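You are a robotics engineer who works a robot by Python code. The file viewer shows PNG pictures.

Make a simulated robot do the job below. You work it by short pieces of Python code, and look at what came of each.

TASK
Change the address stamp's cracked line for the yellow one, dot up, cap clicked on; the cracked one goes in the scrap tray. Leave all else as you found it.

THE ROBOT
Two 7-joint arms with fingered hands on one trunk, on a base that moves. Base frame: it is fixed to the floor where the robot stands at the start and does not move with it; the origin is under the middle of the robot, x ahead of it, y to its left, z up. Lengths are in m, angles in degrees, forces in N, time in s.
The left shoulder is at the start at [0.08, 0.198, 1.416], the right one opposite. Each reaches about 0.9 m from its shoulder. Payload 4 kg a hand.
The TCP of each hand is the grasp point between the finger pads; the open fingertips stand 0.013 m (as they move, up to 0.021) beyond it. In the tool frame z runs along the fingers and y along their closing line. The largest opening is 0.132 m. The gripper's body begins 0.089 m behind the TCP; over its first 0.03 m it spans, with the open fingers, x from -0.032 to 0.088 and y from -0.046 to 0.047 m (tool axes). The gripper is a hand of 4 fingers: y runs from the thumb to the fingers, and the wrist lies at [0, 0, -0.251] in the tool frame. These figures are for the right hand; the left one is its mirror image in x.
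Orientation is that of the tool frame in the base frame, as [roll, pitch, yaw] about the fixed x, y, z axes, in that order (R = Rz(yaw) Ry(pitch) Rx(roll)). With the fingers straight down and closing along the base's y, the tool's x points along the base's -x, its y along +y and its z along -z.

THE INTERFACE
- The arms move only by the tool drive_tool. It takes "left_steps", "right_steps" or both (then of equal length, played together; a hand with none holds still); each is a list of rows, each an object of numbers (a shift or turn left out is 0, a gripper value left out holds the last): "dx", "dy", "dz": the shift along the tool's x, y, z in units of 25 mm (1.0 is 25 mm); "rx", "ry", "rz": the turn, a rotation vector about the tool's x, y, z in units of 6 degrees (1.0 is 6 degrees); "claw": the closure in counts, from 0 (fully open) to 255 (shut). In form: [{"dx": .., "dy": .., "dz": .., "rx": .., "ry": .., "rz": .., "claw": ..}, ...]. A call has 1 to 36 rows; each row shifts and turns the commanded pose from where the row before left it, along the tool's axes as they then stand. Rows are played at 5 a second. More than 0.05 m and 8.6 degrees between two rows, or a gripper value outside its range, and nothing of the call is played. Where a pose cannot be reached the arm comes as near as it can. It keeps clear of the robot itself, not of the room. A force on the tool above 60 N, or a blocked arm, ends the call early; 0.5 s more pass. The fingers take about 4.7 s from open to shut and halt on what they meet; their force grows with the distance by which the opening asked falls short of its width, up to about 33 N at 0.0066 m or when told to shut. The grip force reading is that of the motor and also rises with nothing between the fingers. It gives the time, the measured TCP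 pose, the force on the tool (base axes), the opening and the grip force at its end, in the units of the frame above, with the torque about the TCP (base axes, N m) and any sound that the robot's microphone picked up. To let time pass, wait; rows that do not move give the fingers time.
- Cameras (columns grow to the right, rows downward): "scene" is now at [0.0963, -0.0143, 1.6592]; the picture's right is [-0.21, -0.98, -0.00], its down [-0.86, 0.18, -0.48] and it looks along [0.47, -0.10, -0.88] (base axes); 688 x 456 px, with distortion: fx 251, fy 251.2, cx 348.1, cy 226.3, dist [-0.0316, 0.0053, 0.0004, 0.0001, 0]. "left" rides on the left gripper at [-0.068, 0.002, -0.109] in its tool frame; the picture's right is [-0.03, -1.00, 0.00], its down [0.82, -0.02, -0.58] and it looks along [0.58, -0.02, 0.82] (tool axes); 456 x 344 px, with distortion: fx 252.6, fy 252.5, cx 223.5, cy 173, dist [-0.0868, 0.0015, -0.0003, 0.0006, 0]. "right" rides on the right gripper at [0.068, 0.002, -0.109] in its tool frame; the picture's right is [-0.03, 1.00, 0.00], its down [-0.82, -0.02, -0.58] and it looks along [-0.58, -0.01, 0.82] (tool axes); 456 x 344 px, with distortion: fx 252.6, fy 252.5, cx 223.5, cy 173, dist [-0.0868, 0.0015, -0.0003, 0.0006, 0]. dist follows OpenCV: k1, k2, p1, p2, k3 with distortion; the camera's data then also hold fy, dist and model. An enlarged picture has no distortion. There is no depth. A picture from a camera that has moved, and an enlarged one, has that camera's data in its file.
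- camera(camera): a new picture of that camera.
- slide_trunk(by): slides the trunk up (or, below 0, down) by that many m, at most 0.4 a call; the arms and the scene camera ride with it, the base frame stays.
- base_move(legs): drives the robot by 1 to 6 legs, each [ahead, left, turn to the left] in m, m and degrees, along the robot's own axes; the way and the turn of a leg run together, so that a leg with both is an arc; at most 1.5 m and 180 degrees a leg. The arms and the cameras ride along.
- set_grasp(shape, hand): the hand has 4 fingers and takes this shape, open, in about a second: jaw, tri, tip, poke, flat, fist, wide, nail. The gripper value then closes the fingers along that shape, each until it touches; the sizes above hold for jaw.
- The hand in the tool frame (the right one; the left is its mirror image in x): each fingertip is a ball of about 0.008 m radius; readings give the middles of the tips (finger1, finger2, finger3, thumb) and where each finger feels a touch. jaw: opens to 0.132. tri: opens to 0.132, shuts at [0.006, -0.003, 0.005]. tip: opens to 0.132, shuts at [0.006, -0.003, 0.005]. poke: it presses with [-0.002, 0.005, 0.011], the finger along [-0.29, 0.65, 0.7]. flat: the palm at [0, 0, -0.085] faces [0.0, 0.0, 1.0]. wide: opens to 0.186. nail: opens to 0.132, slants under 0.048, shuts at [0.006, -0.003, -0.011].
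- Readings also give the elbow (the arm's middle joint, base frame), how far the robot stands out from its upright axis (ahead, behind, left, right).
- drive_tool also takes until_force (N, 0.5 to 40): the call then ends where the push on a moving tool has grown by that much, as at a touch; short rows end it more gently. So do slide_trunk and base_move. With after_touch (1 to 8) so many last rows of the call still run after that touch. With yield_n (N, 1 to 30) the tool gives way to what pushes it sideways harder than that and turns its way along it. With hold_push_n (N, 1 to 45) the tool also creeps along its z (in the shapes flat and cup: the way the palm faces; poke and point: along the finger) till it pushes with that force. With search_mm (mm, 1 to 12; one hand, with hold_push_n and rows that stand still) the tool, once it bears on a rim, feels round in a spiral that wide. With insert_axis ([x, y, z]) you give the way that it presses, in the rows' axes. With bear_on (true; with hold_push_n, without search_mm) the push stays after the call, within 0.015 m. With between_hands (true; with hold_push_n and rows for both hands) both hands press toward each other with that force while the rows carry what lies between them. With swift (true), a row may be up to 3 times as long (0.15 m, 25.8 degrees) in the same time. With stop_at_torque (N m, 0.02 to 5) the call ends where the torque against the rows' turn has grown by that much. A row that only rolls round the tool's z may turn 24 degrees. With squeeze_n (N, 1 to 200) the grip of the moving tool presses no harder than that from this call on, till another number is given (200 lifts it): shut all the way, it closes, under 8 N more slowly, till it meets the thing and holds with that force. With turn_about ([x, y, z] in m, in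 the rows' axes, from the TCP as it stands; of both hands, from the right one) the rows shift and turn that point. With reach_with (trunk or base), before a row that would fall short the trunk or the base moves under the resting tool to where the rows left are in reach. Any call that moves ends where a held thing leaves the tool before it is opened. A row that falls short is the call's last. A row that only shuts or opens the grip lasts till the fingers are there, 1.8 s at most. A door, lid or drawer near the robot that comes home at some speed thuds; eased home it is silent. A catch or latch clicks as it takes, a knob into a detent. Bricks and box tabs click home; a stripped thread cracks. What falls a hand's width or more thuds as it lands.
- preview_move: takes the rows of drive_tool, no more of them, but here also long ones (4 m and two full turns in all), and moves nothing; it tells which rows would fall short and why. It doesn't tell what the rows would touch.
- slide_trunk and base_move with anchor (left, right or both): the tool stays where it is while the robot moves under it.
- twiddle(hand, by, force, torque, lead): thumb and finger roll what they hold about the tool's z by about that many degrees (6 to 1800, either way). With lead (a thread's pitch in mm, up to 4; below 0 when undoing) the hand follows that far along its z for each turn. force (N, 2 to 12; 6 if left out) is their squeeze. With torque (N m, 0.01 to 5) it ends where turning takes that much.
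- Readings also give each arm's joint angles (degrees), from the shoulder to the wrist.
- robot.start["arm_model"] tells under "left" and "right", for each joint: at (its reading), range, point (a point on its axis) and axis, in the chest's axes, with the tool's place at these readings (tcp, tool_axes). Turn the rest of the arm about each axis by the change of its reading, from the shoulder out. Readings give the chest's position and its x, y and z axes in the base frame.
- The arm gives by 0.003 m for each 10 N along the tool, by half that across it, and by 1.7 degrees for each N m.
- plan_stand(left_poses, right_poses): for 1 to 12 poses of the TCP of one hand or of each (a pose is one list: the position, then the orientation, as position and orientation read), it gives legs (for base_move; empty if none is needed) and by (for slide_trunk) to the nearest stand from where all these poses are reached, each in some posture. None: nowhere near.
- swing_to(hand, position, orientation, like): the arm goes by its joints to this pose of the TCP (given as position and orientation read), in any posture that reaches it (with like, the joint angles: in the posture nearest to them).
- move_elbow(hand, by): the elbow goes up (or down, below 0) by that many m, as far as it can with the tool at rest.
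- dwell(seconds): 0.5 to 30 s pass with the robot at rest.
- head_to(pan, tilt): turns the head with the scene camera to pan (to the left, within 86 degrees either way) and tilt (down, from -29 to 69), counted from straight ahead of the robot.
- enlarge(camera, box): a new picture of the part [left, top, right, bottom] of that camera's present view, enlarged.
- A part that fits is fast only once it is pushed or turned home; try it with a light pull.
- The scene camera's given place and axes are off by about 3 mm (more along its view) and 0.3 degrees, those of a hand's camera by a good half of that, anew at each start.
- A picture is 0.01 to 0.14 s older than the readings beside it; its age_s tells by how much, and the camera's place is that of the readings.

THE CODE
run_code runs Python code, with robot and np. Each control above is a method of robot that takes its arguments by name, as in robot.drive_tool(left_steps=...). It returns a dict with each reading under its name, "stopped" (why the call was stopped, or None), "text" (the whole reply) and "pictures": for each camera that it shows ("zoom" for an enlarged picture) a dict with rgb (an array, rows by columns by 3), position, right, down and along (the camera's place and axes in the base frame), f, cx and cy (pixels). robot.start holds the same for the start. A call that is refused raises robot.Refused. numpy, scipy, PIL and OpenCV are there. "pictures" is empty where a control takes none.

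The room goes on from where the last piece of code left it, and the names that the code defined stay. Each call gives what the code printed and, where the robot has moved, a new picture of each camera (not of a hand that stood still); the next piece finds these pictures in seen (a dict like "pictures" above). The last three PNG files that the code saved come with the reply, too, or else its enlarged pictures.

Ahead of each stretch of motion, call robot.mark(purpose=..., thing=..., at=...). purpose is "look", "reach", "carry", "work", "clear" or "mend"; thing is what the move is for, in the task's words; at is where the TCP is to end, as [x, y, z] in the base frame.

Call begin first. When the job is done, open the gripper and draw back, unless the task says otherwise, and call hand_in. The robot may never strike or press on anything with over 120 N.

Request:
begin()

```text
The code runs in /workdir/runs/start0.
time_s: 0.0
left_position: [0.455, 0.0482, 0.9258]
left_orientation: [-179.9, 0.0, -180.0]
left_ft_force: [0.3, 0.0, 0.3]
left_torque: [0.03, -0.03, 0.01]
left_gripper_width: 0.1319
left_finger_force: 0.1
left_shape: jaw
left_fingertips: [[-0.0176, 0.0743, 0.005], [0.0185, 0.0741, 0.0052], [0.0178, -0.074, 0.0048], [-0.018, -0.0737, 0.0046]]
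left_joint angles: [-21.7, 5.3, 14.1, 91.5, 123.2, 143.8, -125.1]
left_elbow: [0.1781, 0.16, 1.1049]
right_position: [0.3706, -0.2701, 1.0186]
right_orientation: [180.0, -0.1, -180.0]
right_ft_force: [0.2, 0.5, 0.0]
right_torque: [0.0, 0.0, 0.0]
right_gripper_width: 0.1319
right_finger_force: 0.0
right_shape: jaw
right_fingertips: [[0.0181, 0.0742, 0.0049], [-0.0182, 0.0737, 0.0049], [-0.0174, -0.074, 0.0054], [0.0181, -0.074, 0.0049]]
right_joint angles: [14.0, -39.8, 71.1, 85.9, 108.8, 160.7, 4.8]
right_elbow: [0.0904, -0.2002, 1.1611]
trunk travel left (down, up): [-0.826, 0.014]
robot x, y, heading: [-0.0003, -0.0007, 0.1]
stands out: [0.551, 0.275, 0.285, 0.353]
chest position: [0.0019, -0.0004, 1.4154]
chest axes: [[1.0, 0.0, -0.0015], [0.0, 1.0, 0.0005], [0.0015, -0.0005, 1.0]]
head pan, tilt: [-12.0, 61.3]
at 0 s; pictures: scene, right, left
```

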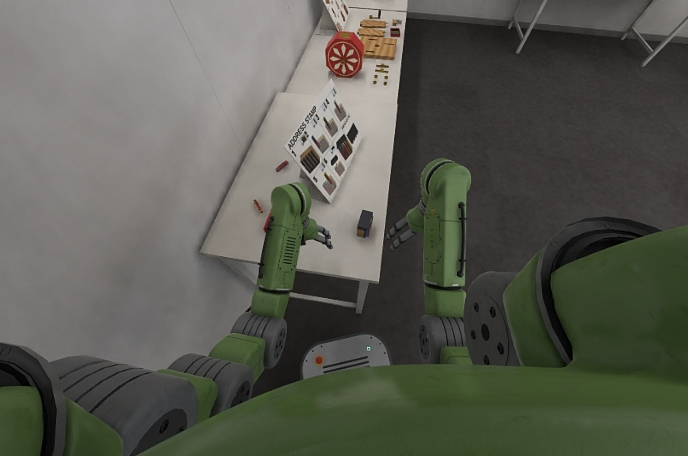

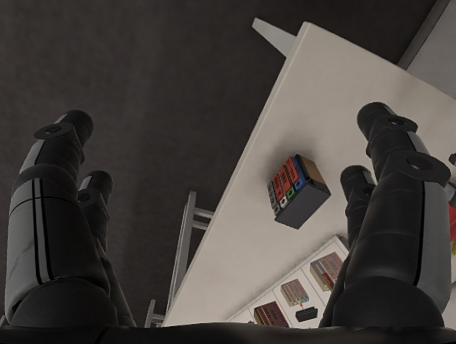

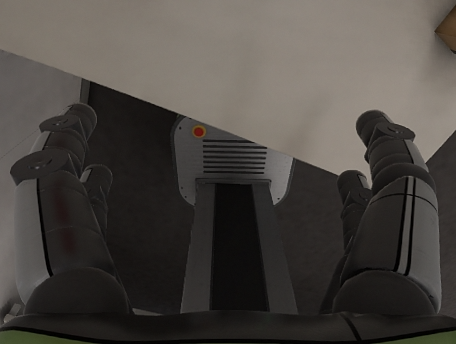

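```python
from PIL import Image
import json
def save(p,name): Image.fromarray(p['rgb']).save(name)
def zoom(cam,box,name):
    r=robot.enlarge(camera=cam,box=box); p=r['pictures']['zoom']; save(p,name); return p
z1=zoom('scene',[275,75,375,205],'card.png')
z2=zoom('scene',[335,200,395,245],'stamp.png')
z3=zoom('right',[250,140,350,240],'stampR.png')
print({k:(v if k!='rgb' else v.shape) for k,v in z1.items()})
print(robot.start.keys())
print(robot.start['arm_model'])
```

```text
{'position': array([ 0.0963, -0.0143,  1.6592]), 'right': array([-2.078e-01, -9.782e-01, -2.000e-04]), 'down': array([-0.8584,  0.1825, -0.4794]), 'along': array([ 0.469 , -0.0995, -0.8776]), 'f': 859.8, 'cx': 424.3, 'cy': 525.1, 'age_s': 0.019, 'rgb': (452, 688, 3)}
dict_keys(['stopped', 'text', 'time_s', 'left_position', 'left_orientation', 'left_ft_force', 'left_torque', 'left_gripper_width', 'left_finger_force', 'left_shape', 'left_fingertips', 'left_joint angles', 'left_elbow', 'right_position', 'right_orientation', 'right_ft_force', 'right_torque', 'right_gripper_width', 'right_finger_force', 'right_shape', 'right_fingertips', 'right_joint angles', 'right_elbow', 'trunk travel left (down, up)', 'robot x, y, heading', 'stands out', 'chest position', 'chest axes', 'head pan, tilt', 'pictures', 'arm_model'])
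{'left': {'at': [-21.69, 5.27, 14.14, 91.46, 123.18, 143.84, -125.15], 'range': [[-107.0, 107.0], [-66.0, 124.0], [-26.0, 95.0], [2.0, 147.0], [-164.0, 164.0], [-164.0, 164.0], [-172.0, 172.0]], 'point': [[0.0777, 0.1983, 0.1002], [0.0778, 0.1982, 0.0002], [0.0924, 0.1925, -0.167], [0.1761, 0.1592, -0.3133], [0.2728, 0.1207, -0.3121], [0.4528, 0.0491, -0.2378], [0.453, 0.049, -0.3078]], 'axis': [[-0.0015, 0.0005, 1.0], [-0.3696, -0.9292, -0.0001], [-0.3696, -0.9292, -0.0001], [-0.3696, -0.9292, -0.0001], [-0.8677, 0.3452, -0.3577], [-0.4997, 0.7088, 0.4979], [-0.0021, 0.0017, 1.0]], 'slides': [False, False, False, False, False, False, False], 'tcp': [0.4534, 0.0487, -0.4892], 'tool_axes': [[-1.0, -0.0002, -0.0021], [-0.0002, 1.0, -0.0016], [0.0021, -0.0017, -1.0]]}, 'right': {'at': [14.04, -39.77, 71.12, 85.93, 108.8, 160.69, 4.76], 'range': [[-107.0, 107.0], [-66.0, 124.0], [-26.0, 95.0], [2.0, 147.0], [-164.0, 164.0], [-164.0, 164.0], [-172.0, 172.0]], 'point': [[0.0777, -0.1968, 0.1004], [0.0778, -0.1968, 0.0004], [-0.0262, -0.1708, -0.1289], [0.0886, -0.1995, -0.2534], [0.1888, -0.2246, -0.2405], [0.3676, -0.2693, -0.1451], [0.3677, -0.2693, -0.2151]], 'axis': [[0.0015, -0.0005, -1.0], [-0.2426, -0.9701, 0.0001], [-0.2426, -0.9701, 0.0001], [-0.2426, -0.9701, 0.0001], [0.8615, -0.2153, 0.4598], [0.8642, 0.0716, -0.498], [0.0026, -0.0004, -1.0]], 'slides': [False, False, False, False, False, False, False], 'tcp': [0.3682, -0.2694, -0.3964], 'tool_axes': [[-1.0, 0.0, -0.0026], [0.0, 1.0, -0.0004], [0.0026, -0.0004, -1.0]]}}
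at 0 s; pictures: card.png, stamp.png, stampR.png
```

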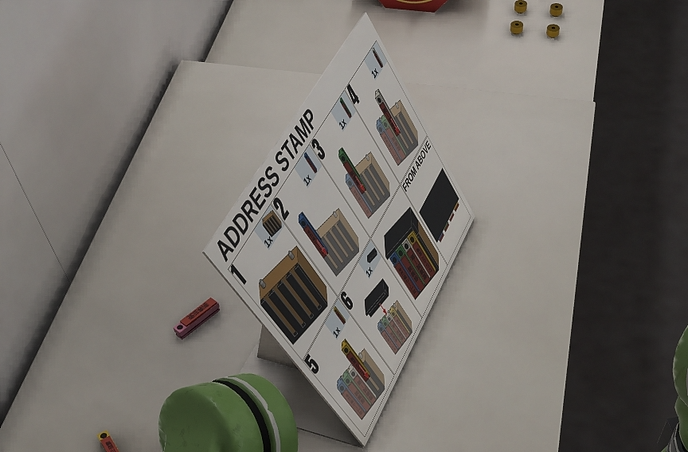

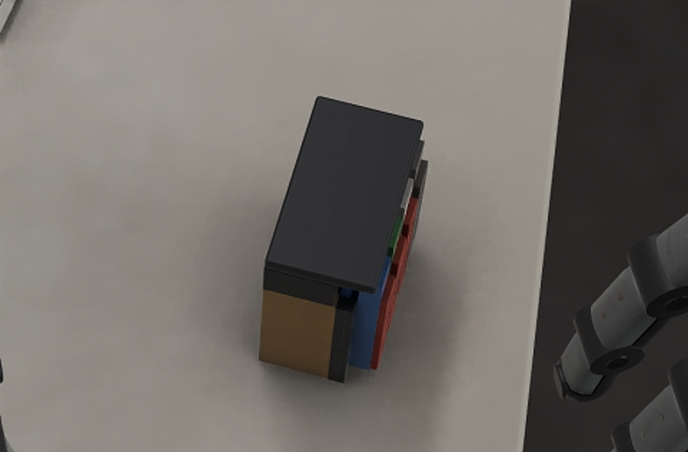

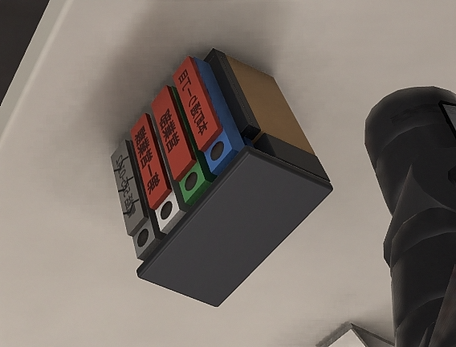

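```python
import cv2
za=zoom('scene',[282,140,352,205],'a.png')
zb=zoom('scene',[300,110,370,170],'b.png')
zc=zoom('scene',[235,150,305,240],'c.png')
```

```text
at 0 s; pictures: a.png, b.png, c.png
```

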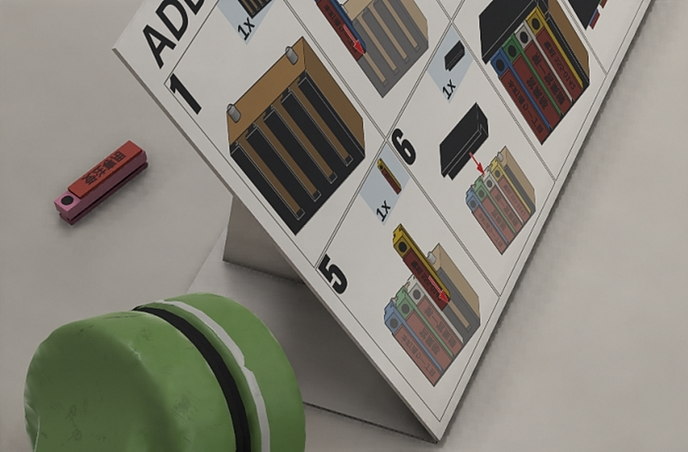

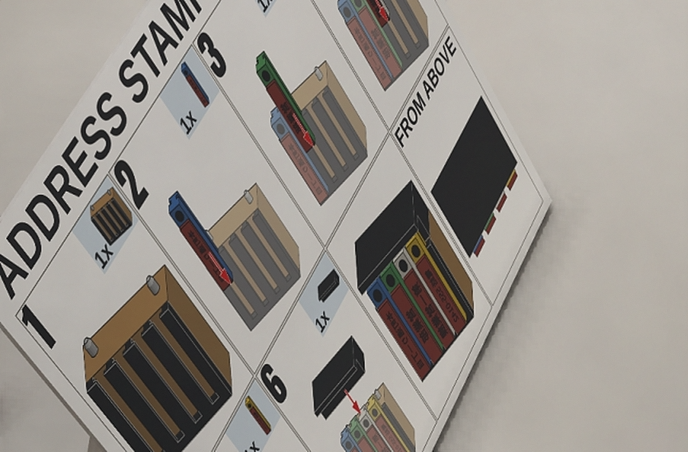

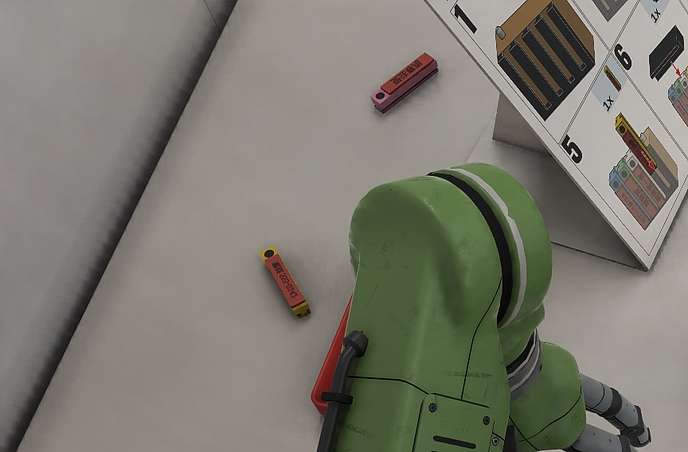

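```python
print(za['f'],zb['f'],zc['f'],z2['f'],z3['f'])
zd=zoom('scene',[296,143,330,177],'a.png')
ze=zoom('scene',[315,150,355,198],'b.png')
zf=zoom('scene',[245,194,273,218],'c.png')
print(zd['f'],ze['f'],zf['f'])
```

```text
1733.1 1867.2 1251.3 2519.2 851.4
3310.7 2353.9 3739.7
at 0 s; pictures: a.png, b.png, c.png
```

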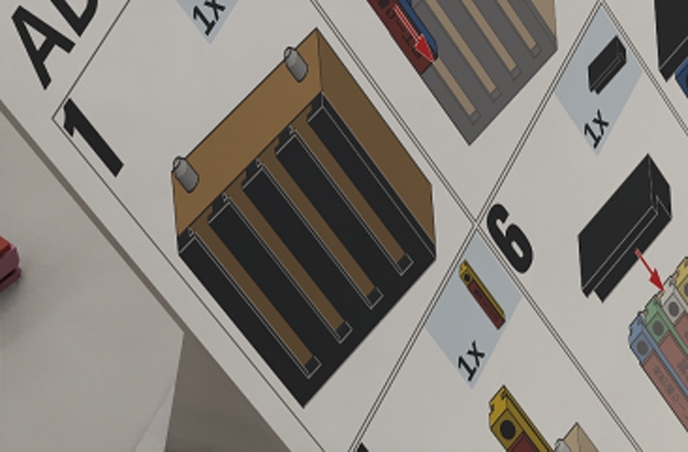

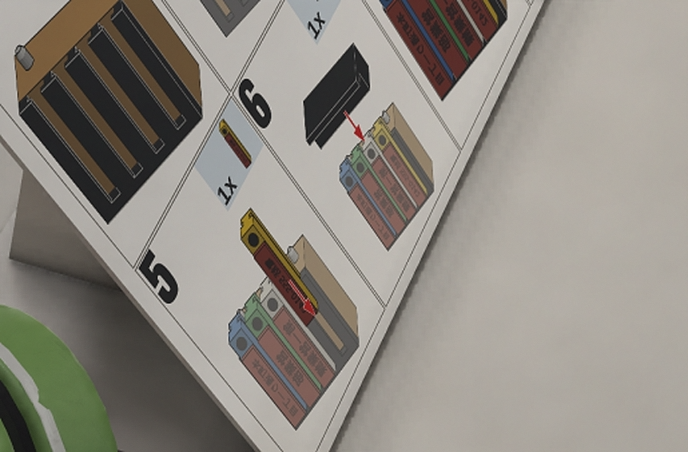

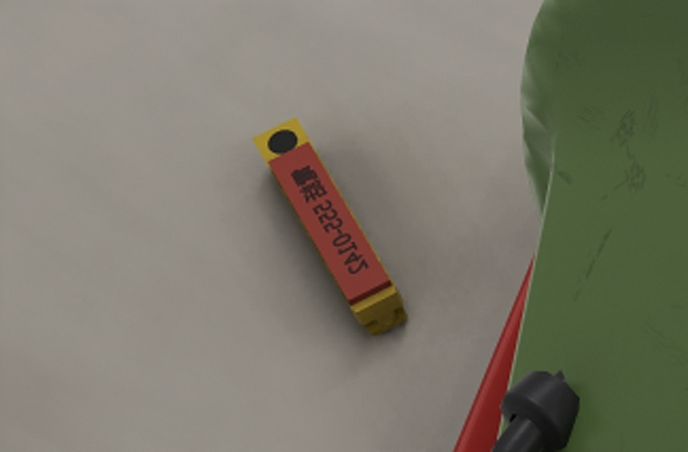

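```python
from scipy.spatial.transform import Rotation as Rot
np.set_printoptions(precision=4,suppress=True,linewidth=150)
def ray(p,u,v):
    if 'dist' in p and p['dist'] is not None:
        K=np.array([[p['f'],0,p['cx']],[0,p.get('fy',p['f']),p['cy']],[0,0,1]])
        x,y=cv2.undistortPoints(np.array([[[u,v]]],float),K,np.array(p['dist'],float))[0,0]
    else:
        x=(u-p['cx'])/p['f']; y=(v-p['cy'])/p['f']
    d=np.array(p['along'])+x*np.array(p['right'])+y*np.array(p['down'])
    return np.array(p['position'],float),d/np.linalg.norm(d)
def onz(p,u,v,z):
    o,d=ray(p,u,v); return o+d*(z-o[2])/d[2]
def tri(*obs):
    A=np.zeros((3,3));b=np.zeros(3);rs=[ray(*o) for o in obs]
    for o,d in rs:
        M=np.eye(3)-np.outer(d,d);A+=M;b+=M@o
    X=np.linalg.solve(A,b)
    return X,[float(np.linalg.norm(np.cross(X-o,d))) for o,d in rs]
def proj(p,X):
    X=np.atleast_2d(np.array(X,float))-np.array(p['position'])
    c=np.stack([X@np.array(p['right']),X@np.array(p['down']),X@np.array(p['along'])],1)
    if 'dist' in p and p['dist'] is not None:
        K=np.array([[p['f'],0,p['cx']],[0,p.get('fy',p['f']),p['cy']],[0,0,1]])
        return cv2.projectPoints(c,np.zeros(3),np.zeros(3),K,np.array(p['dist'],float))[0][:,0]
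    return np.stack([p['cx']+p['f']*c[:,0]/c[:,2],p['cy']+p['f']*c[:,1]/c[:,2]],1)
for a,b in [((375,290),(251,150)),((266,262),(333,187)),((319,97),(217,306)),((423,122),(137,273))]:
    print(tri((z2,*a),(z3,*b)))
print({k:(v if k!='rgb' else v.shape) for k,v in robot.start['pictures']['right'].items()})
def big(p,name,s=2):
    Image.fromarray(cv2.resize(p['rgb'],None,fx=s,fy=s,interpolation=cv2.INTER_CUBIC)).save(name)
z4=zoom('right',[260,148,340,232],'a.png'); big(z4,'a.png',3)
z5=zoom('right',[240,220,360,330],'b.png'); big(z5,'b.png',2)
z6=zoom('left',[396,0,456,60],'c.png'); big(z6,'c.png',2)
```

```text
(array([ 0.4875, -0.1694,  0.8868]), [0.002852775949827957, 0.002852775949827858])
(array([ 0.5075, -0.1352,  0.8845]), [0.002899764743833937, 0.0028997647438336552])
(array([ 0.5682, -0.1694,  0.8872]), [0.0027699014497391122, 0.0027699014497391977])
(array([ 0.5503, -0.2036,  0.8858]), [0.002245247955305743, 0.002245247955305822])
{'position': array([ 0.3024, -0.2678,  1.127 ]), 'right': array([0.0263, 0.9997, 0.0018]), 'down': array([ 0.816 , -0.0225,  0.5777]), 'along': array([ 0.5775, -0.0137, -0.8163]), 'f': 252.6, 'cx': 223.5, 'cy': 173.0, 'fy': 252.5, 'dist': array([-0.0868,  0.0015, -0.0003,  0.0006,  0.    ]), 'model': 'radial', 'age_s': 0.015, 'rgb': (344, 456, 3)}
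at 0 s; pictures: a.png, b.png, c.png
```

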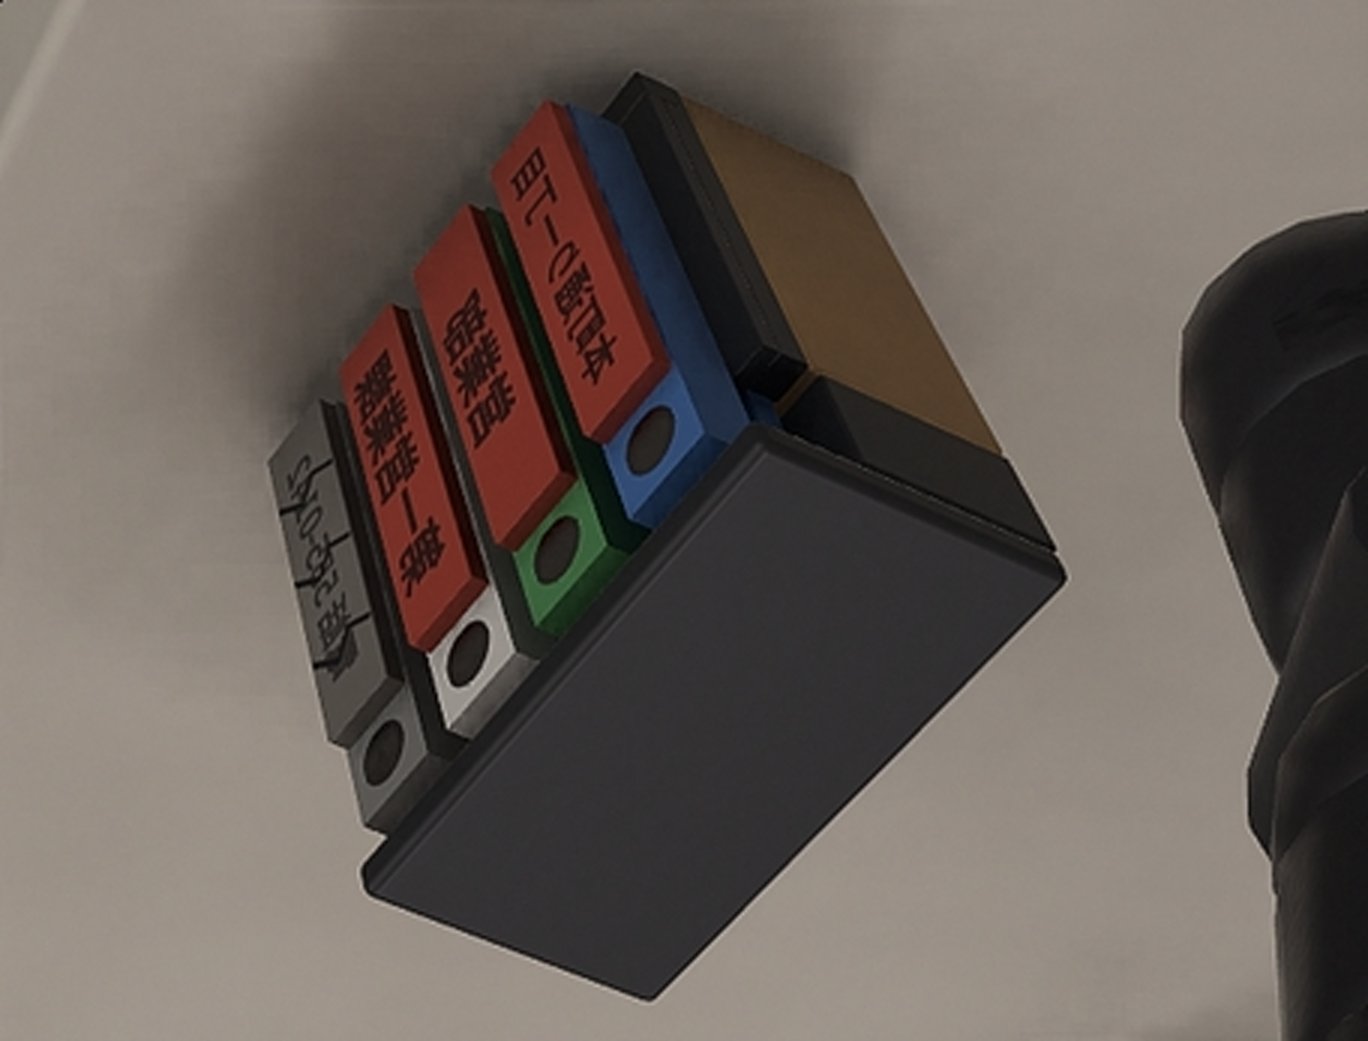

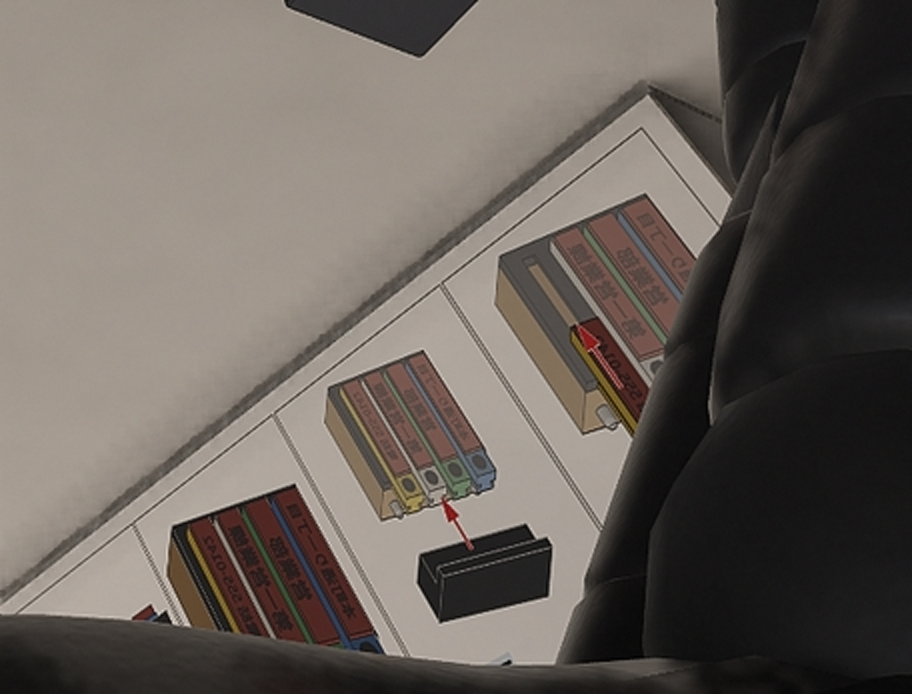

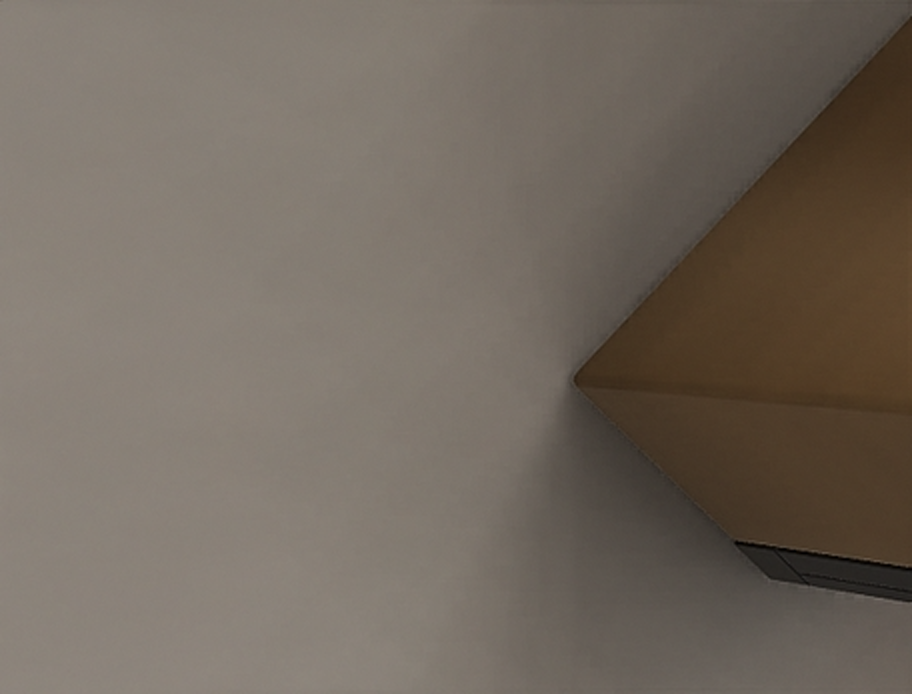

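```python
def s_(uv,s): return ((uv[0]+.5)/s-.5,(uv[1]+.5)/s-.5)
for L,R,S in [((573,380),(851,175),(259,360)),((769,578),(638,71),(345,382)),((735,541),(680,93),(328,378))]:
    print('LR',tri((z6,*s_(L,2)),(z4,*s_(R,3))))
    print('LS',tri((z6,*s_(L,2)),(z2,*S)))
    print('RS',tri((z4,*s_(R,3)),(z2,*S)))
P=robot.start['pictures']
for zt in (0.81,):
    print('table corners',[onz(P['scene'],u,v,zt) for u,v in [(200,251),(379,282),(397,103),(278,92)]])
    print('table corner R',onz(P['right'],305,22,zt))
    print('yellow',onz(zf,276,127,zt+.015),onz(zf,374,300,zt+.015))
    print('card',onz(z1,365,447,zt),onz(z1,476,220,zt),onz(z1,258,357,zt))
    print('tray',onz(zc,312,400,zt+.02),onz(zc,352,296,zt+.02))
big(P['scene'],'a.png',2)
z7=zoom('right',[380,110,456,260],'b.png'); big(z7,'b.png',2)
```

```text
LR (array([ 0.5148, -0.1336,  0.8041]), [0.0006573152731387702, 0.0006573152731386357])
LS (array([ 0.5128, -0.1372,  0.7964]), [0.0032249708033073015, 0.003224970803307403])
RS (array([ 0.5078, -0.1347,  0.808 ]), [0.003276085287424915, 0.003276085287424998])
LR (array([ 0.4991, -0.1624,  0.8036]), [0.0006545759770496167, 0.0006545759770494866])
LS (array([ 0.4968, -0.1671,  0.796 ]), [0.002946961934302048, 0.0029469619343019857])
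RS (array([ 0.4911, -0.1638,  0.8098]), [0.0031458881059316765, 0.003145888105931682])
LR (array([ 0.5022, -0.1568,  0.8039]), [0.0006363928057025745, 0.0006363928057026223])
LS (array([ 0.4999, -0.1612,  0.7963]), [0.003142996325661519, 0.003142996325661606])
RS (array([ 0.4944, -0.1582,  0.8094]), [0.0033112118341896484, 0.0033112118341896975])
table corners [array([0.5624, 0.4467, 0.81  ]), array([ 0.3144, -0.1693,  0.81  ]), array([ 1.2283, -0.5213,  0.81  ]), array([1.4592, 0.0931, 0.81  ])]
table corner R [ 0.3231 -0.177   0.81  ]
yellow [0.7421 0.2357 0.825 ] [0.6808 0.2123 0.825 ]
card [ 0.6678 -0.0638  0.81  ] [ 1.0098 -0.2821  0.81  ] [0.8298 0.0442 0.81  ]
tray [0.5918 0.2054 0.83  ] [0.6788 0.1702 0.83  ]
at 0 s; pictures: a.png, b.png
```

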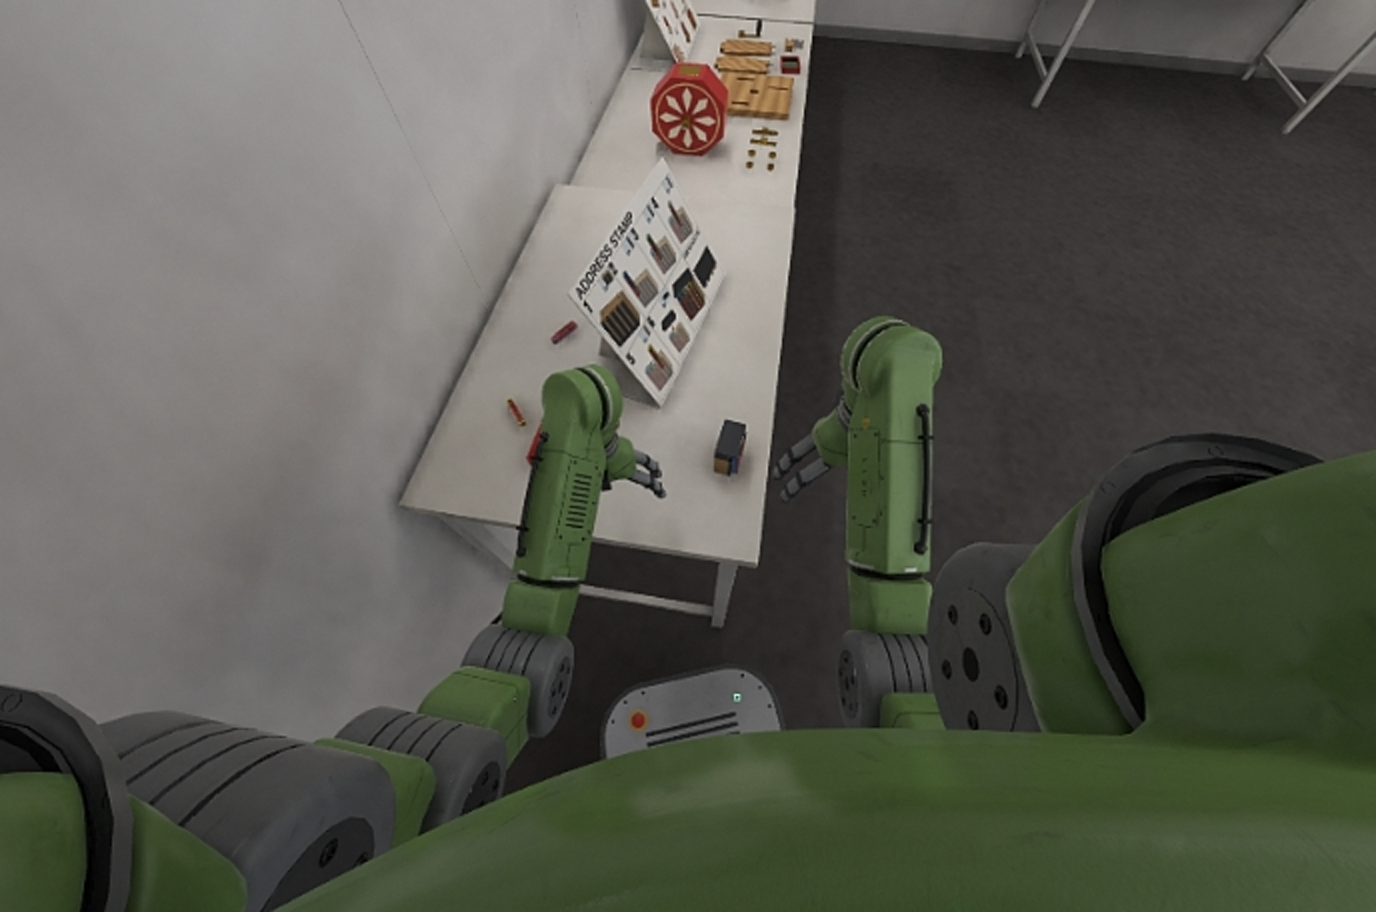

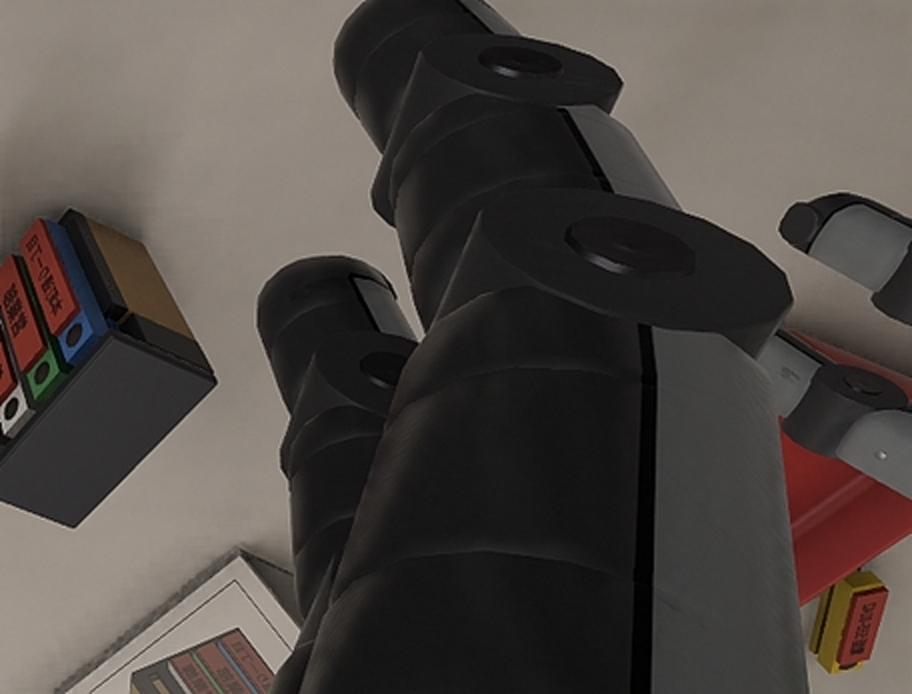

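```python
from scipy.optimize import least_squares
def frame(x,y,z,yaw):
    a=np.radians(yaw); U=np.array([np.cos(a),np.sin(a),0]); V=np.array([np.sin(a),-np.cos(a),0])
    return np.array([x,y,z]),np.stack([U,V,[0,0,1]],1)
def W(F,p): return F[0]+np.array(p,float)@F[1].T
def Lc(F,X): return (np.array(X,float)-F[0])@F[1]
def onpl(F,p,uv,ax,val):
    o,d=ray(p,*uv); o=Lc(F,o); d=d@F[1]; return o+d*(val-o[ax])/d[ax]
def res(q):
    F=frame(*q[:4]); wd,wr,h,H,L,cw=q[4:]
    r=[]
    for P3,uv in [((0,0,0),(851,175)),((0,wr,0),(638,71)),((0,wd,0),(680,93)),((0,0,h),(1003,457)),((0,wd,h),(808,369)),((0,0,H),(1066,579)),((L,0,H),(652,1000)),((L,cw,H),(365,890)),((0,cw,H),(765,440))]:
        r+=list(proj(z4,W(F,P3))[0]-s_(uv,3))
    for P3,uv in [((0,0,0),(573,380)),((0,wr,0),(769,578)),((0,wd,0),(735,541))]:
        r+=list(0.1*(proj(z6,W(F,P3))[0]-s_(uv,2)))
    return r
s=least_squares(res,[.5148,-.1336,.804,-28.7,.026,.033,.06,.08,.07,.04]); print(s.x,np.array(s.fun))
F0=frame(*s.x[:4])
for n,uv in dict(rail_top_front=(775,350),rail_top_back=(808,369),capblock_bot_front=(820,376),capblock_top_front=(855,455),capblock_top_back=(1055,548),cap_bot_back=(1006,459),lip_bot=(758,422)).items():
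    print(n,1000*onpl(F0,z4,s_(uv,3),0,0))
for n,uv in dict(b_top_r=(703,431),b_top_l=(630,518),g_top_r=(613,545),g_top_l=(537,625),w_top_r=(519,651),w_top_l=(448,730),k_top_r=(430,754),k_top_l=(364,826),br_top_r=(657,360),br_top_l=(585,437),br_bot_r=(547,100),br_bot_l=(490,170),b_bot_r=(568,104),b_bot_back=(622,127),kr_bot_l=(267,461),kr_bot_r=(317,398),kr_top_l=(330,741),kr_top_r=(391,672)).items():
    print(n,[ (1000*onpl(F0,z4,s_(uv,3),1,v)).round(1) for v in (.040,.042,.044,.046)])
```

```text
[  0.5144  -0.1335   0.8038 -28.5896   0.0267   0.0329   0.0572   0.0778   0.0724   0.04  ] [-0.6469  0.3344 -0.4486  0.9462 -0.8593  0.1491 -0.0035 -0.1543  0.8038 -0.2298  1.1875 -0.3785 -0.4731 -0.3057  0.0871 -0.0778 -0.2209  0.3739
 -0.6926  0.5254 -0.4671  0.5231 -0.5847  0.5787]
rail_top_front [ 0.     31.2575 56.6567]
rail_top_back [-0.     27.1201 57.5641]
capblock_bot_front [ 0.     25.6212 57.9158]
capblock_top_front [ 0.     26.1994 72.0991]
capblock_top_back [ 0.     -0.3628 72.7208]
cap_bot_back [-0.     -0.3453 57.4033]
lip_bot [ 0.     39.5799 74.3836]
b_top_r [array([ 6.3, 40. , 68.9]), array([ 4.8, 42. , 71.7]), array([ 3.4, 44. , 74.5]), array([ 2. , 46. , 77.4])]
b_top_l [array([19.1, 40. , 69.3]), array([17.5, 42. , 72.1]), array([16. , 44. , 74.9]), array([14.4, 46. , 77.8])]
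g_top_r [array([22.5, 40. , 70.2]), array([20.9, 42. , 73. ]), array([19.3, 44. , 75.8]), array([17.7, 46. , 78.6])]
g_top_l [array([36. , 40. , 69.3]), array([34.3, 42. , 72.2]), array([32.5, 44. , 75. ]), array([30.8, 46. , 77.8])]
w_top_r [array([39.6, 40. , 70. ]), array([37.8, 42. , 72.8]), array([36. , 44. , 75.6]), array([34.2, 46. , 78.5])]
w_top_l [array([53.2, 40. , 69.7]), array([51.2, 42. , 72.5]), array([49.3, 44. , 75.4]), array([47.3, 46. , 78.2])]
k_top_r [array([56.9, 40. , 70.1]), array([54.9, 42. , 73. ]), array([52.9, 44. , 75.8]), array([50.9, 46. , 78.6])]
k_top_l [array([70.1, 40. , 69.7]), array([68. , 42. , 72.5]), array([65.8, 44. , 75.4]), array([63.7, 46. , 78.2])]
br_top_r [array([ 8.2, 40. , 54. ]), array([ 6.7, 42. , 57. ]), array([ 5.3, 44. , 60. ]), array([ 3.8, 46. , 63. ])]
br_top_l [array([21., 40., 53.]), array([19.4, 42. , 56. ]), array([17.8, 44. , 59. ]), array([16.2, 46. , 62. ])]
br_bot_r [array([ 8.4, 40. , -0.8]), array([ 7. , 42. ,  2.8]), array([ 5.5, 44. ,  6.4]), array([ 4.1, 46. , 10. ])]
br_bot_l [array([20.4, 40. , -1.4]), array([18.8, 42. ,  2.2]), array([17.2, 44. ,  5.8]), array([15.6, 46. ,  9.5])]
b_bot_r [array([ 5.8, 40. ,  3.9]), array([ 4.4, 42. ,  7.5]), array([ 3., 44., 11.]), array([ 1.5, 46. , 14.6])]
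b_bot_back [array([ 0.1, 40. , 17.3]), array([-1.2, 42. , 20.8]), array([-2.6, 44. , 24.2]), array([-3.9, 46. , 27.6])]
kr_bot_l [array([72.3, 40. , -0.9]), array([70.1, 42. ,  2.7]), array([67.9, 44. ,  6.3]), array([65.8, 46. ,  9.9])]
kr_bot_r [array([60.1, 40. , -0.6]), array([58.1, 42. ,  3. ]), array([56.1, 44. ,  6.6]), array([54. , 46. , 10.2])]
kr_top_l [array([72.5, 40. , 53.3]), array([70.3, 42. , 56.3]), array([68.1, 44. , 59.3]), array([66. , 46. , 62.3])]
kr_top_r [array([59.6, 40. , 53.7]), array([57.6, 42. , 56.7]), array([55.6, 44. , 59.7]), array([53.5, 46. , 62.7])]
at 0 s; pictures: none, as the robot has not moved
```

```python
# scene camera correction from stamp corners + table corner seen by the right camera
tc=onz(P['right'],305,22,0.804); print('table corner',tc)
pts=[((0,0,0),(259,360)),((0,.0329,0),(345,382)),((0,.04,.0778),(376,290)),((0,0,.0778),(265,263)),((.0724,0,.0778),(318,96)),((.0724,.04,.0778),(424,121))]
for p3,uv in pts:
    X=W(F0,p3); print(X, onz(z2,*uv,X[2])-X)
dS=np.array([0.0068,0.0012,0])
S=lambda p,u,v,z: onz(p,u,v,z)+dS
print('yellow',S(zf,276,127,.819),S(zf,374,300,.819))
print('yellow R',onz(z7,*s_((852,668),2),.819),onz(z7,*s_((872,585),2),.822))
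print('card corner',S(z1,365,447,.804),onz(z5,*s_((648,82),2),.804))
print('leg foot',S(P['scene'],359,313,0))
for z in (.15,.2,.25,.3):
    print(z,'base',S(P['scene'],319,360,z),onz(P['left'],199,132,z))
print(tri((P['scene'],319,360),(P['left'],199,132)))
# card top-left corner: lies in plane perpendicular to bottom edge
c0=S(z1,365,447,.804); c1=S(z1,476,220,.804); e=(c1-c0)/np.linalg.norm(c1-c0)
o,d=ray(z1,203,252); o=o+dS; t=((c0-o)@e)/(d@e); print('card top-left',o+t*d, e)
AM=robot.start['arm_model']
def fk(side,q,allpts=False):
    m=AM[side]; R=np.eye(3); t=np.zeros(3); pts=[]
    for i in range(7):
        p=np.array(m['point'][i]); a=np.array(m['axis'][i]); a=a/np.linalg.norm(a)
        pts.append(R@p+t)
        Ri=Rot.from_rotvec(a*np.radians(q[i]-m['at'][i])).as_matrix()
        t=t+R@(p-Ri@p); R=R@Ri
    T=R@np.array(m['tcp'])+t; Rt=R@np.array(m['tool_axes']).T
    return (T,Rt,np.array(pts)) if allpts else (T,Rt)
print(fk('right',AM['right']['at']))
print(fk('right',[0,0,0,0,0,0,0],True))
print(fk('left',[0,0,0,0,0,0,0],True))
zg=zoom('scene',[190,230,420,390],'a.png'); zh=zoom('left',[120,90,350,320],'b.png'); big(zh,'b.png',2)
```

```text
table corner [ 0.3235 -0.1753  0.804 ]
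[ 0.5144 -0.1335  0.8038] [-0.0081 -0.0007  0.    ]
[ 0.4987 -0.1624  0.8038] [-0.0082 -0.0015  0.    ]
[ 0.4953 -0.1686  0.8816] [-0.0082 -0.0008  0.    ]
[ 0.5144 -0.1335  0.8816] [-0.0087 -0.0004  0.    ]
[ 0.578  -0.1681  0.8816] [-0.0086 -0.0003  0.    ]
[ 0.5589 -0.2033  0.8816] [-0.0079 -0.0003  0.    ]
yellow [0.7536 0.2387 0.819 ] [0.6918 0.2151 0.819 ]
yellow R [0.7578 0.2462 0.819 ] [0.6921 0.2154 0.822 ]
card corner [ 0.6786 -0.0629  0.804 ] [ 0.6796 -0.0595  0.804 ]
leg foot [ 0.3617 -0.1386  0.    ]
0.15 base [0.1464 0.137  0.15  ] [0.0876 0.1324 0.15  ]
0.2 base [0.1449 0.132  0.2   ] [0.1122 0.1277 0.2   ]
0.25 base [0.1435 0.1271 0.25  ] [0.1368 0.123  0.25  ]
0.3 base [0.1421 0.1221 0.3   ] [0.1615 0.1182 0.3   ]
(array([0.1367, 0.1244, 0.25  ]), [0.0014471121846917684, 0.0014471121846917638])
card top-left [0.7602 0.0648 1.0599] [ 0.843  -0.5379 -0.    ]
(array([ 0.3682, -0.2694, -0.3964]), array([[-1.    ,  0.    ,  0.0026],
       [ 0.    ,  1.    , -0.0004],
       [-0.0026, -0.0004, -1.    ]]))
(array([ 0.0793, -0.1972, -0.892 ]), array([[ 0.0001,  1.    ,  0.0017],
       [ 1.    , -0.0001, -0.0005],
       [-0.0005,  0.0017, -1.    ]]), array([[ 0.0777, -0.1968,  0.1004],
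       [ 0.0778, -0.1968,  0.0004],
       [ 0.0781, -0.1969, -0.1676],
       [ 0.1144, -0.1969, -0.3355],
       [ 0.0785, -0.197 , -0.4332],
       [ 0.0788, -0.1971, -0.6407],
       [ 0.079 , -0.1971, -0.7107]]))
(array([ 0.079 ,  0.1977, -0.8922]), array([[-0.0002,  1.    ,  0.0016],
       [ 1.    ,  0.0002, -0.0005],
       [-0.0005,  0.0017, -1.    ]]), array([[ 0.0777,  0.1983,  0.1002],
       [ 0.0778,  0.1982,  0.0002],
       [ 0.0781,  0.1982, -0.1677],
       [ 0.1144,  0.1981, -0.3357],
       [ 0.0784,  0.198 , -0.4333],
       [ 0.0787,  0.1978, -0.6408],
       [ 0.0787,  0.1978, -0.7108]]))
at 0 s; pictures: a.png, b.png
```

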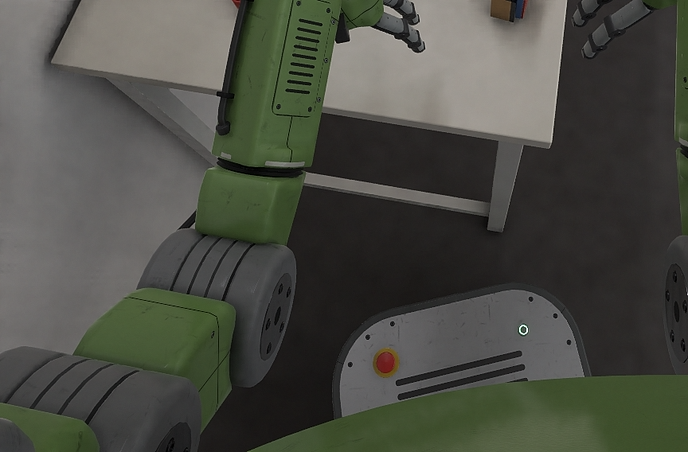

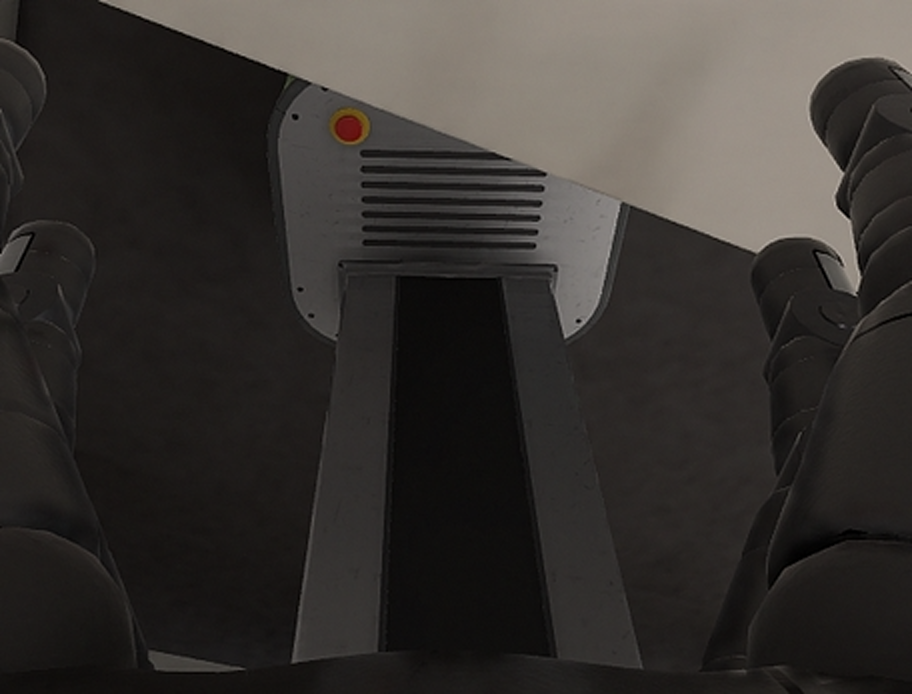

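```python
dS=np.array([0.0082,0.0008,0])
print('base outline',[S(zg,u,v,.24)[:2].round(3) for u,v in [(332,400),(337,350),(362,320),(400,307),(500,285),(540,287),(572,315),(590,372)]])
print('bar',[S(zg,u,v,.14)[:2].round(3) for u,v in [(305,186),(488,215)]], 'leg',[S(zg,u,v,0)[:2].round(3) for u,v in [(487,230),(502,233)]])
print('column',onz(zh,*s_((450,275),2),.27))
print('wall/table back corner',S(zg,51,62,.804))
U=F0[1][:,0];V=F0[1][:,1];Z=np.array([0,0,1.])
def RT(x,z):
    z=np.array(z,float);z=z/np.linalg.norm(z);x=np.array(x,float);x=x-z*(x@z);x/=np.linalg.norm(x)
    return np.stack([x,np.cross(z,x),z],1)
def eul(R): return Rot.from_matrix(R).as_euler('xyz',degrees=True)
def Rm(e): return Rot.from_euler('xyz',e,degrees=True).as_matrix()
def Rz(a): return Rm([0,0,a])
sd=lambda a:np.sin(np.radians(a)); cd=lambda a:np.cos(np.radians(a))
def ik(side,T,R,q0,w=0.02):
    rg=np.array(AM[side]['range']); q0=np.clip(q0,rg[:,0]+.01,rg[:,1]-.01)
    def f(q):
        t,r=fk(side,q); return np.r_[(t-T)*1000,np.degrees(Rot.from_matrix(r@R.T).as_rotvec())*3,w*(q-q0)]
    s=least_squares(f,q0,bounds=(rg[:,0],rg[:,1]),max_nfev=60); return s.x,np.linalg.norm(s.fun[:6])
def tochest(st,T,R):
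    x,y,h,z=st; Q=Rz(h).T; return Q@(T-np.array([x,y,z])),Q@R
def interp(A,B,n):
    rv=Rot.from_matrix(B[1]@A[1].T).as_rotvec()
    return [(A[0]+(B[0]-A[0])*t,Rot.from_rotvec(rv*t).as_matrix()@A[1]) for t in np.linspace(0,1,n+1)[1:]]
Yd=np.array([cd(21.5),sd(21.5),0]); Yg=np.array([.744,.236,.815])
def seq(a):
    return [('cap',W(F0,(.036,.012,.071)),RT(V,-Z)),
     ('crack',W(F0,(.061,.035,.072)),RT(U,-Z)),
     ('crackup',W(F0,(.061,.035,.17)),RT(U,-Z)),
     ('tray',np.array([.58,.12,.89]),RT(Rz(30)@U,-Z)),
     ('yel',Yg,RT(Yd,-(cd(a)*Z+sd(a)*Yd))),
     ('yelup',Yg+[-.1,-.15,.15],RT(Yd,-(cd(a)*Z+sd(a)*Yd))),
     ('ins',W(F0,(.061,.038,.135)),RT(Z,-(cd(a)*V+sd(a)*Z))),
     ('ins2',W(F0,(.061,.038,.085)),RT(Z,-(cd(a)*V+sd(a)*Z)))]
def sim(side,st,sq,q0):
    q=np.array(q0,float); A=fk(side,q)
    for n,T,R in sq:
        B=tochest(st,T,R); em=0
        for Pz in interp(A,B,8):
            q,e=ik(side,*Pz,q); em=max(em,e)
        A=B; print(n,q.round(0),round(e,1),round(em,1))
    return q
LH=(W(F0,(.016,.0225,.030)),RT(-Z,cd(15)*U-sd(15)*Z))
for st in [(0.08,0.08,20,1.22),(0.06,0.04,30,1.22),(0.11,0.12,10,1.25)]:
    print(st); sim('right',st,seq(0),AM['right']['at']); sim('left',st,[('hold',*LH)],AM['left']['at'])
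```

```text
base outline [array([0.107, 0.229]), array([0.183, 0.211]), array([0.222, 0.16 ]), array([0.229, 0.087]), array([ 0.228, -0.104]), array([ 0.208, -0.177]), array([ 0.15 , -0.223]), array([ 0.054, -0.228])]
bar [array([0.516, 0.256]), array([ 0.375, -0.117])] leg [array([ 0.368, -0.117]), array([ 0.354, -0.149])]
column [-0.0644 -0.006   0.27  ]
wall/table back corner [0.5693 0.4526 0.804 ]
(0.08, 0.08, 20, 1.22)
cap [ 35. -43.  95.  64. 111. 158. -55.] 0.0 0.0
crack [  39.  -37.   95.   58.  113.  156. -147.] 0.0 0.0
crackup [  39.  -41.   95.   77.  106.  164. -155.] 44.9 44.9
tray [  -9.  -16.   85.   49.  108.  162. -135.] 0.0 40.4
yel [ -11.   54.   13.   25.  143.  113. -118.] 0.0 0.0
yelup [  -1.    1.   95.   21.  108.  162. -163.] 0.0 0.0
ins [  60.    9.   -5.  147.  164.  157. -172.] 184.5 184.5
ins2 [  57.    6.  -11.  147.  164.  147. -172.] 193.6 193.6
hold [-77.  12.  -3.  89. 118.  42. -47.] 0.0 0.0
(0.06, 0.04, 30, 1.22)
cap [ 43. -45.  95.  67. 110. 159. -53.] 0.0 0.0
crack [  47.  -40.   95.   61.  112.  157. -147.] 0.0 0.0
crackup [  47.  -45.   95.   81.  106.  164. -153.] 45.9 45.9
tray [  -1.  -15.   84.   48.  108.  162. -133.] 0.0 41.1
yel [  -2.   55.   12.   25.  143.  112. -116.] 0.0 0.0
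yelup [   7.    1.   95.   21.  108.  162. -161.] 0.0 0.0
ins [  69.    6.   -2.  147.  164.  156. -172.] 182.1 182.1
ins2 [  65.    3.   -8.  147.  164.  146. -172.] 191.3 191.3
hold [-77.  12.  -3.  89. 132.  33. -58.] 0.0 0.0
(0.11, 0.12, 10, 1.25)
cap [ 28. -40.  89.  65. 118. 150. -51.] 0.0 0.0
crack [  32.  -38.   95.   53.  124.  142. -139.] 0.0 0.0
crackup [  32.  -38.   95.   69.  106.  164. -158.] 28.7 28.7
tray [ -17.  -17.   77.   57.  110.  159. -135.] 0.0 24.5
yel [ -20.   51.   12.   27.  144.  110. -118.] 0.0 0.0
yelup [  -9.   -4.   91.   29.  111.  158. -162.] 0.0 0.0
ins [  50.    9.  -11.  147.  164.  151. -172.] 194.5 194.5
ins2 [  47.    5.  -12.  144.  164.  142. -172.] 203.2 203.2
hold [-78.  13.  -5.  84. 102.  49. -33.] 0.0 0.0
at 0 s; pictures: none, as the robot has not moved
```

```python
import time
rng=np.random.default_rng(0)
# faster FK/IK with analytic jacobian
def rodr(a,th):
    K=np.array([[0,-a[2],a[1]],[a[2],0,-a[0]],[-a[1],a[0],0]]); return np.eye(3)+np.sin(th)*K+(1-np.cos(th))*K@K
MM={s:dict(p=np.array(AM[s]['point']),a=np.array([np.array(a)/np.linalg.norm(a) for a in AM[s]['axis']]),at=np.array(AM[s]['at']),rg=np.array(AM[s]['range']),tcp=np.array(AM[s]['tcp']),R=Rot.from_matrix(np.array(AM[s]['tool_axes']).T).as_matrix()) for s in AM}
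def fkj(side,q):
    m=MM[side];R=np.eye(3);t=np.zeros(3);ps=np.zeros((7,3));ax=np.zeros((7,3));dq=np.radians(q-m['at'])
    for i in range(7):
        ps[i]=R@m['p'][i]+t;ax[i]=R@m['a'][i];Ri=rodr(m['a'][i],dq[i]);t=t+R@(m['p'][i]-Ri@m['p'][i]);R=R@Ri
    T=R@m['tcp']+t
    return T,R@m['R'],np.vstack([np.cross(ax,T-ps).T,ax.T*.2]),ps
def ik2(side,T,R,q0,it=40,null=0.15):
    m=MM[side];q=np.array(q0,float);lo,hi=m['rg'].T
    for k in range(it):
        t,r,J,_=fkj(side,q); e=np.r_[T-t,.2*cv2.Rodrigues(R@r.T)[0].ravel()]
        g=np.radians(np.maximum(0,lo+25-q)-np.maximum(0,q-hi+25))*(null if k<it-8 else 0)
        free=np.ones(7)
        for _ in range(3):
            Jf=J*free; Ji=Jf.T@np.linalg.inv(Jf@Jf.T+1e-5*np.eye(6)); d=Ji@e+(np.eye(7)-Ji@Jf)@(g*free)
            bad=((q<=lo)&(d<0))|((q>=hi)&(d>0))
            if not bad.any():break
            free[bad]=0
        d*=min(1,.4/max(1e-9,np.abs(d).max())); q=np.clip(q+np.degrees(d),lo,hi)
    return q,np.linalg.norm(e)*1000
def margin(side,q):
    lo,hi=MM[side]['rg'].T; return np.minimum(q-lo,hi-q).min()
def allik(side,T,R,n=16):
    out={}
    lo,hi=MM[side]['rg'].T
    for i in range(n):
        q0=rng.uniform(lo,hi); q0[:4]=[0,0,30,80]
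        q,e=ik2(side,T,R,q0)
        if e<1:
            k=q[5]>0
            if k not in out or margin(side,q)>margin(side,out[k]): out[k]=q.round(0)
    return out
t0=time.time()
for st in [(0.0,0.0,0,1.3),(0.06,0.04,30,1.25),(0.11,0.12,10,1.25)]:
  for a in (0,20):
    for sg in (1,-1):
        print(st,a,sg,list(allik('right',*tochest(st,W(F0,(.061,.038,.12)),RT(sg*Z,-(cd(a)*V+sd(a)*Z)))).values()))
print(time.time()-t0)
```

```text
(0.0, 0.0, 0, 1.3) 0 1 [array([  32.,   -0.,   32.,   48., -128.,  114.,  133.]), array([  32.,    5.,   18.,   60.,  127., -114.,   31.])]
(0.0, 0.0, 0, 1.3) 0 -1 [array([  32.,   12.,    2.,   71.,  128., -114., -147.]), array([  32.,    1.,   28.,   52., -128.,  114.,  -46.])]
(0.0, 0.0, 0, 1.3) 20 1 [array([  30.,   -0.,   27.,   72.,  109., -116.,   46.]), array([  30.,   25.,  -26.,  102., -149.,  117.,  152.])]
(0.0, 0.0, 0, 1.3) 20 -1 [array([  30.,    3.,   21.,   77., -148.,  116.,  -30.]), array([  30.,    6.,   13.,   82.,  110., -117., -131.])]
(0.06, 0.04, 30, 1.25) 0 1 []
(0.06, 0.04, 30, 1.25) 0 -1 []
(0.06, 0.04, 30, 1.25) 20 1 [array([  86.,  -30.,   80.,   43.,  140., -160.,   64.])]
(0.06, 0.04, 30, 1.25) 20 -1 [array([  86.,  -30.,   81.,   43.,  140., -160., -116.])]
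(0.11, 0.12, 10, 1.25) 0 1 []
(0.11, 0.12, 10, 1.25) 0 -1 []
(0.11, 0.12, 10, 1.25) 20 1 [array([  68.,  -23.,   86.,   26.,  137., -160.,   58.])]
(0.11, 0.12, 10, 1.25) 20 -1 [array([  68.,  -23.,   83.,   29.,  139., -161., -119.])]
1.2978649139404297
at 0 s; pictures: none, as the robot has not moved
```

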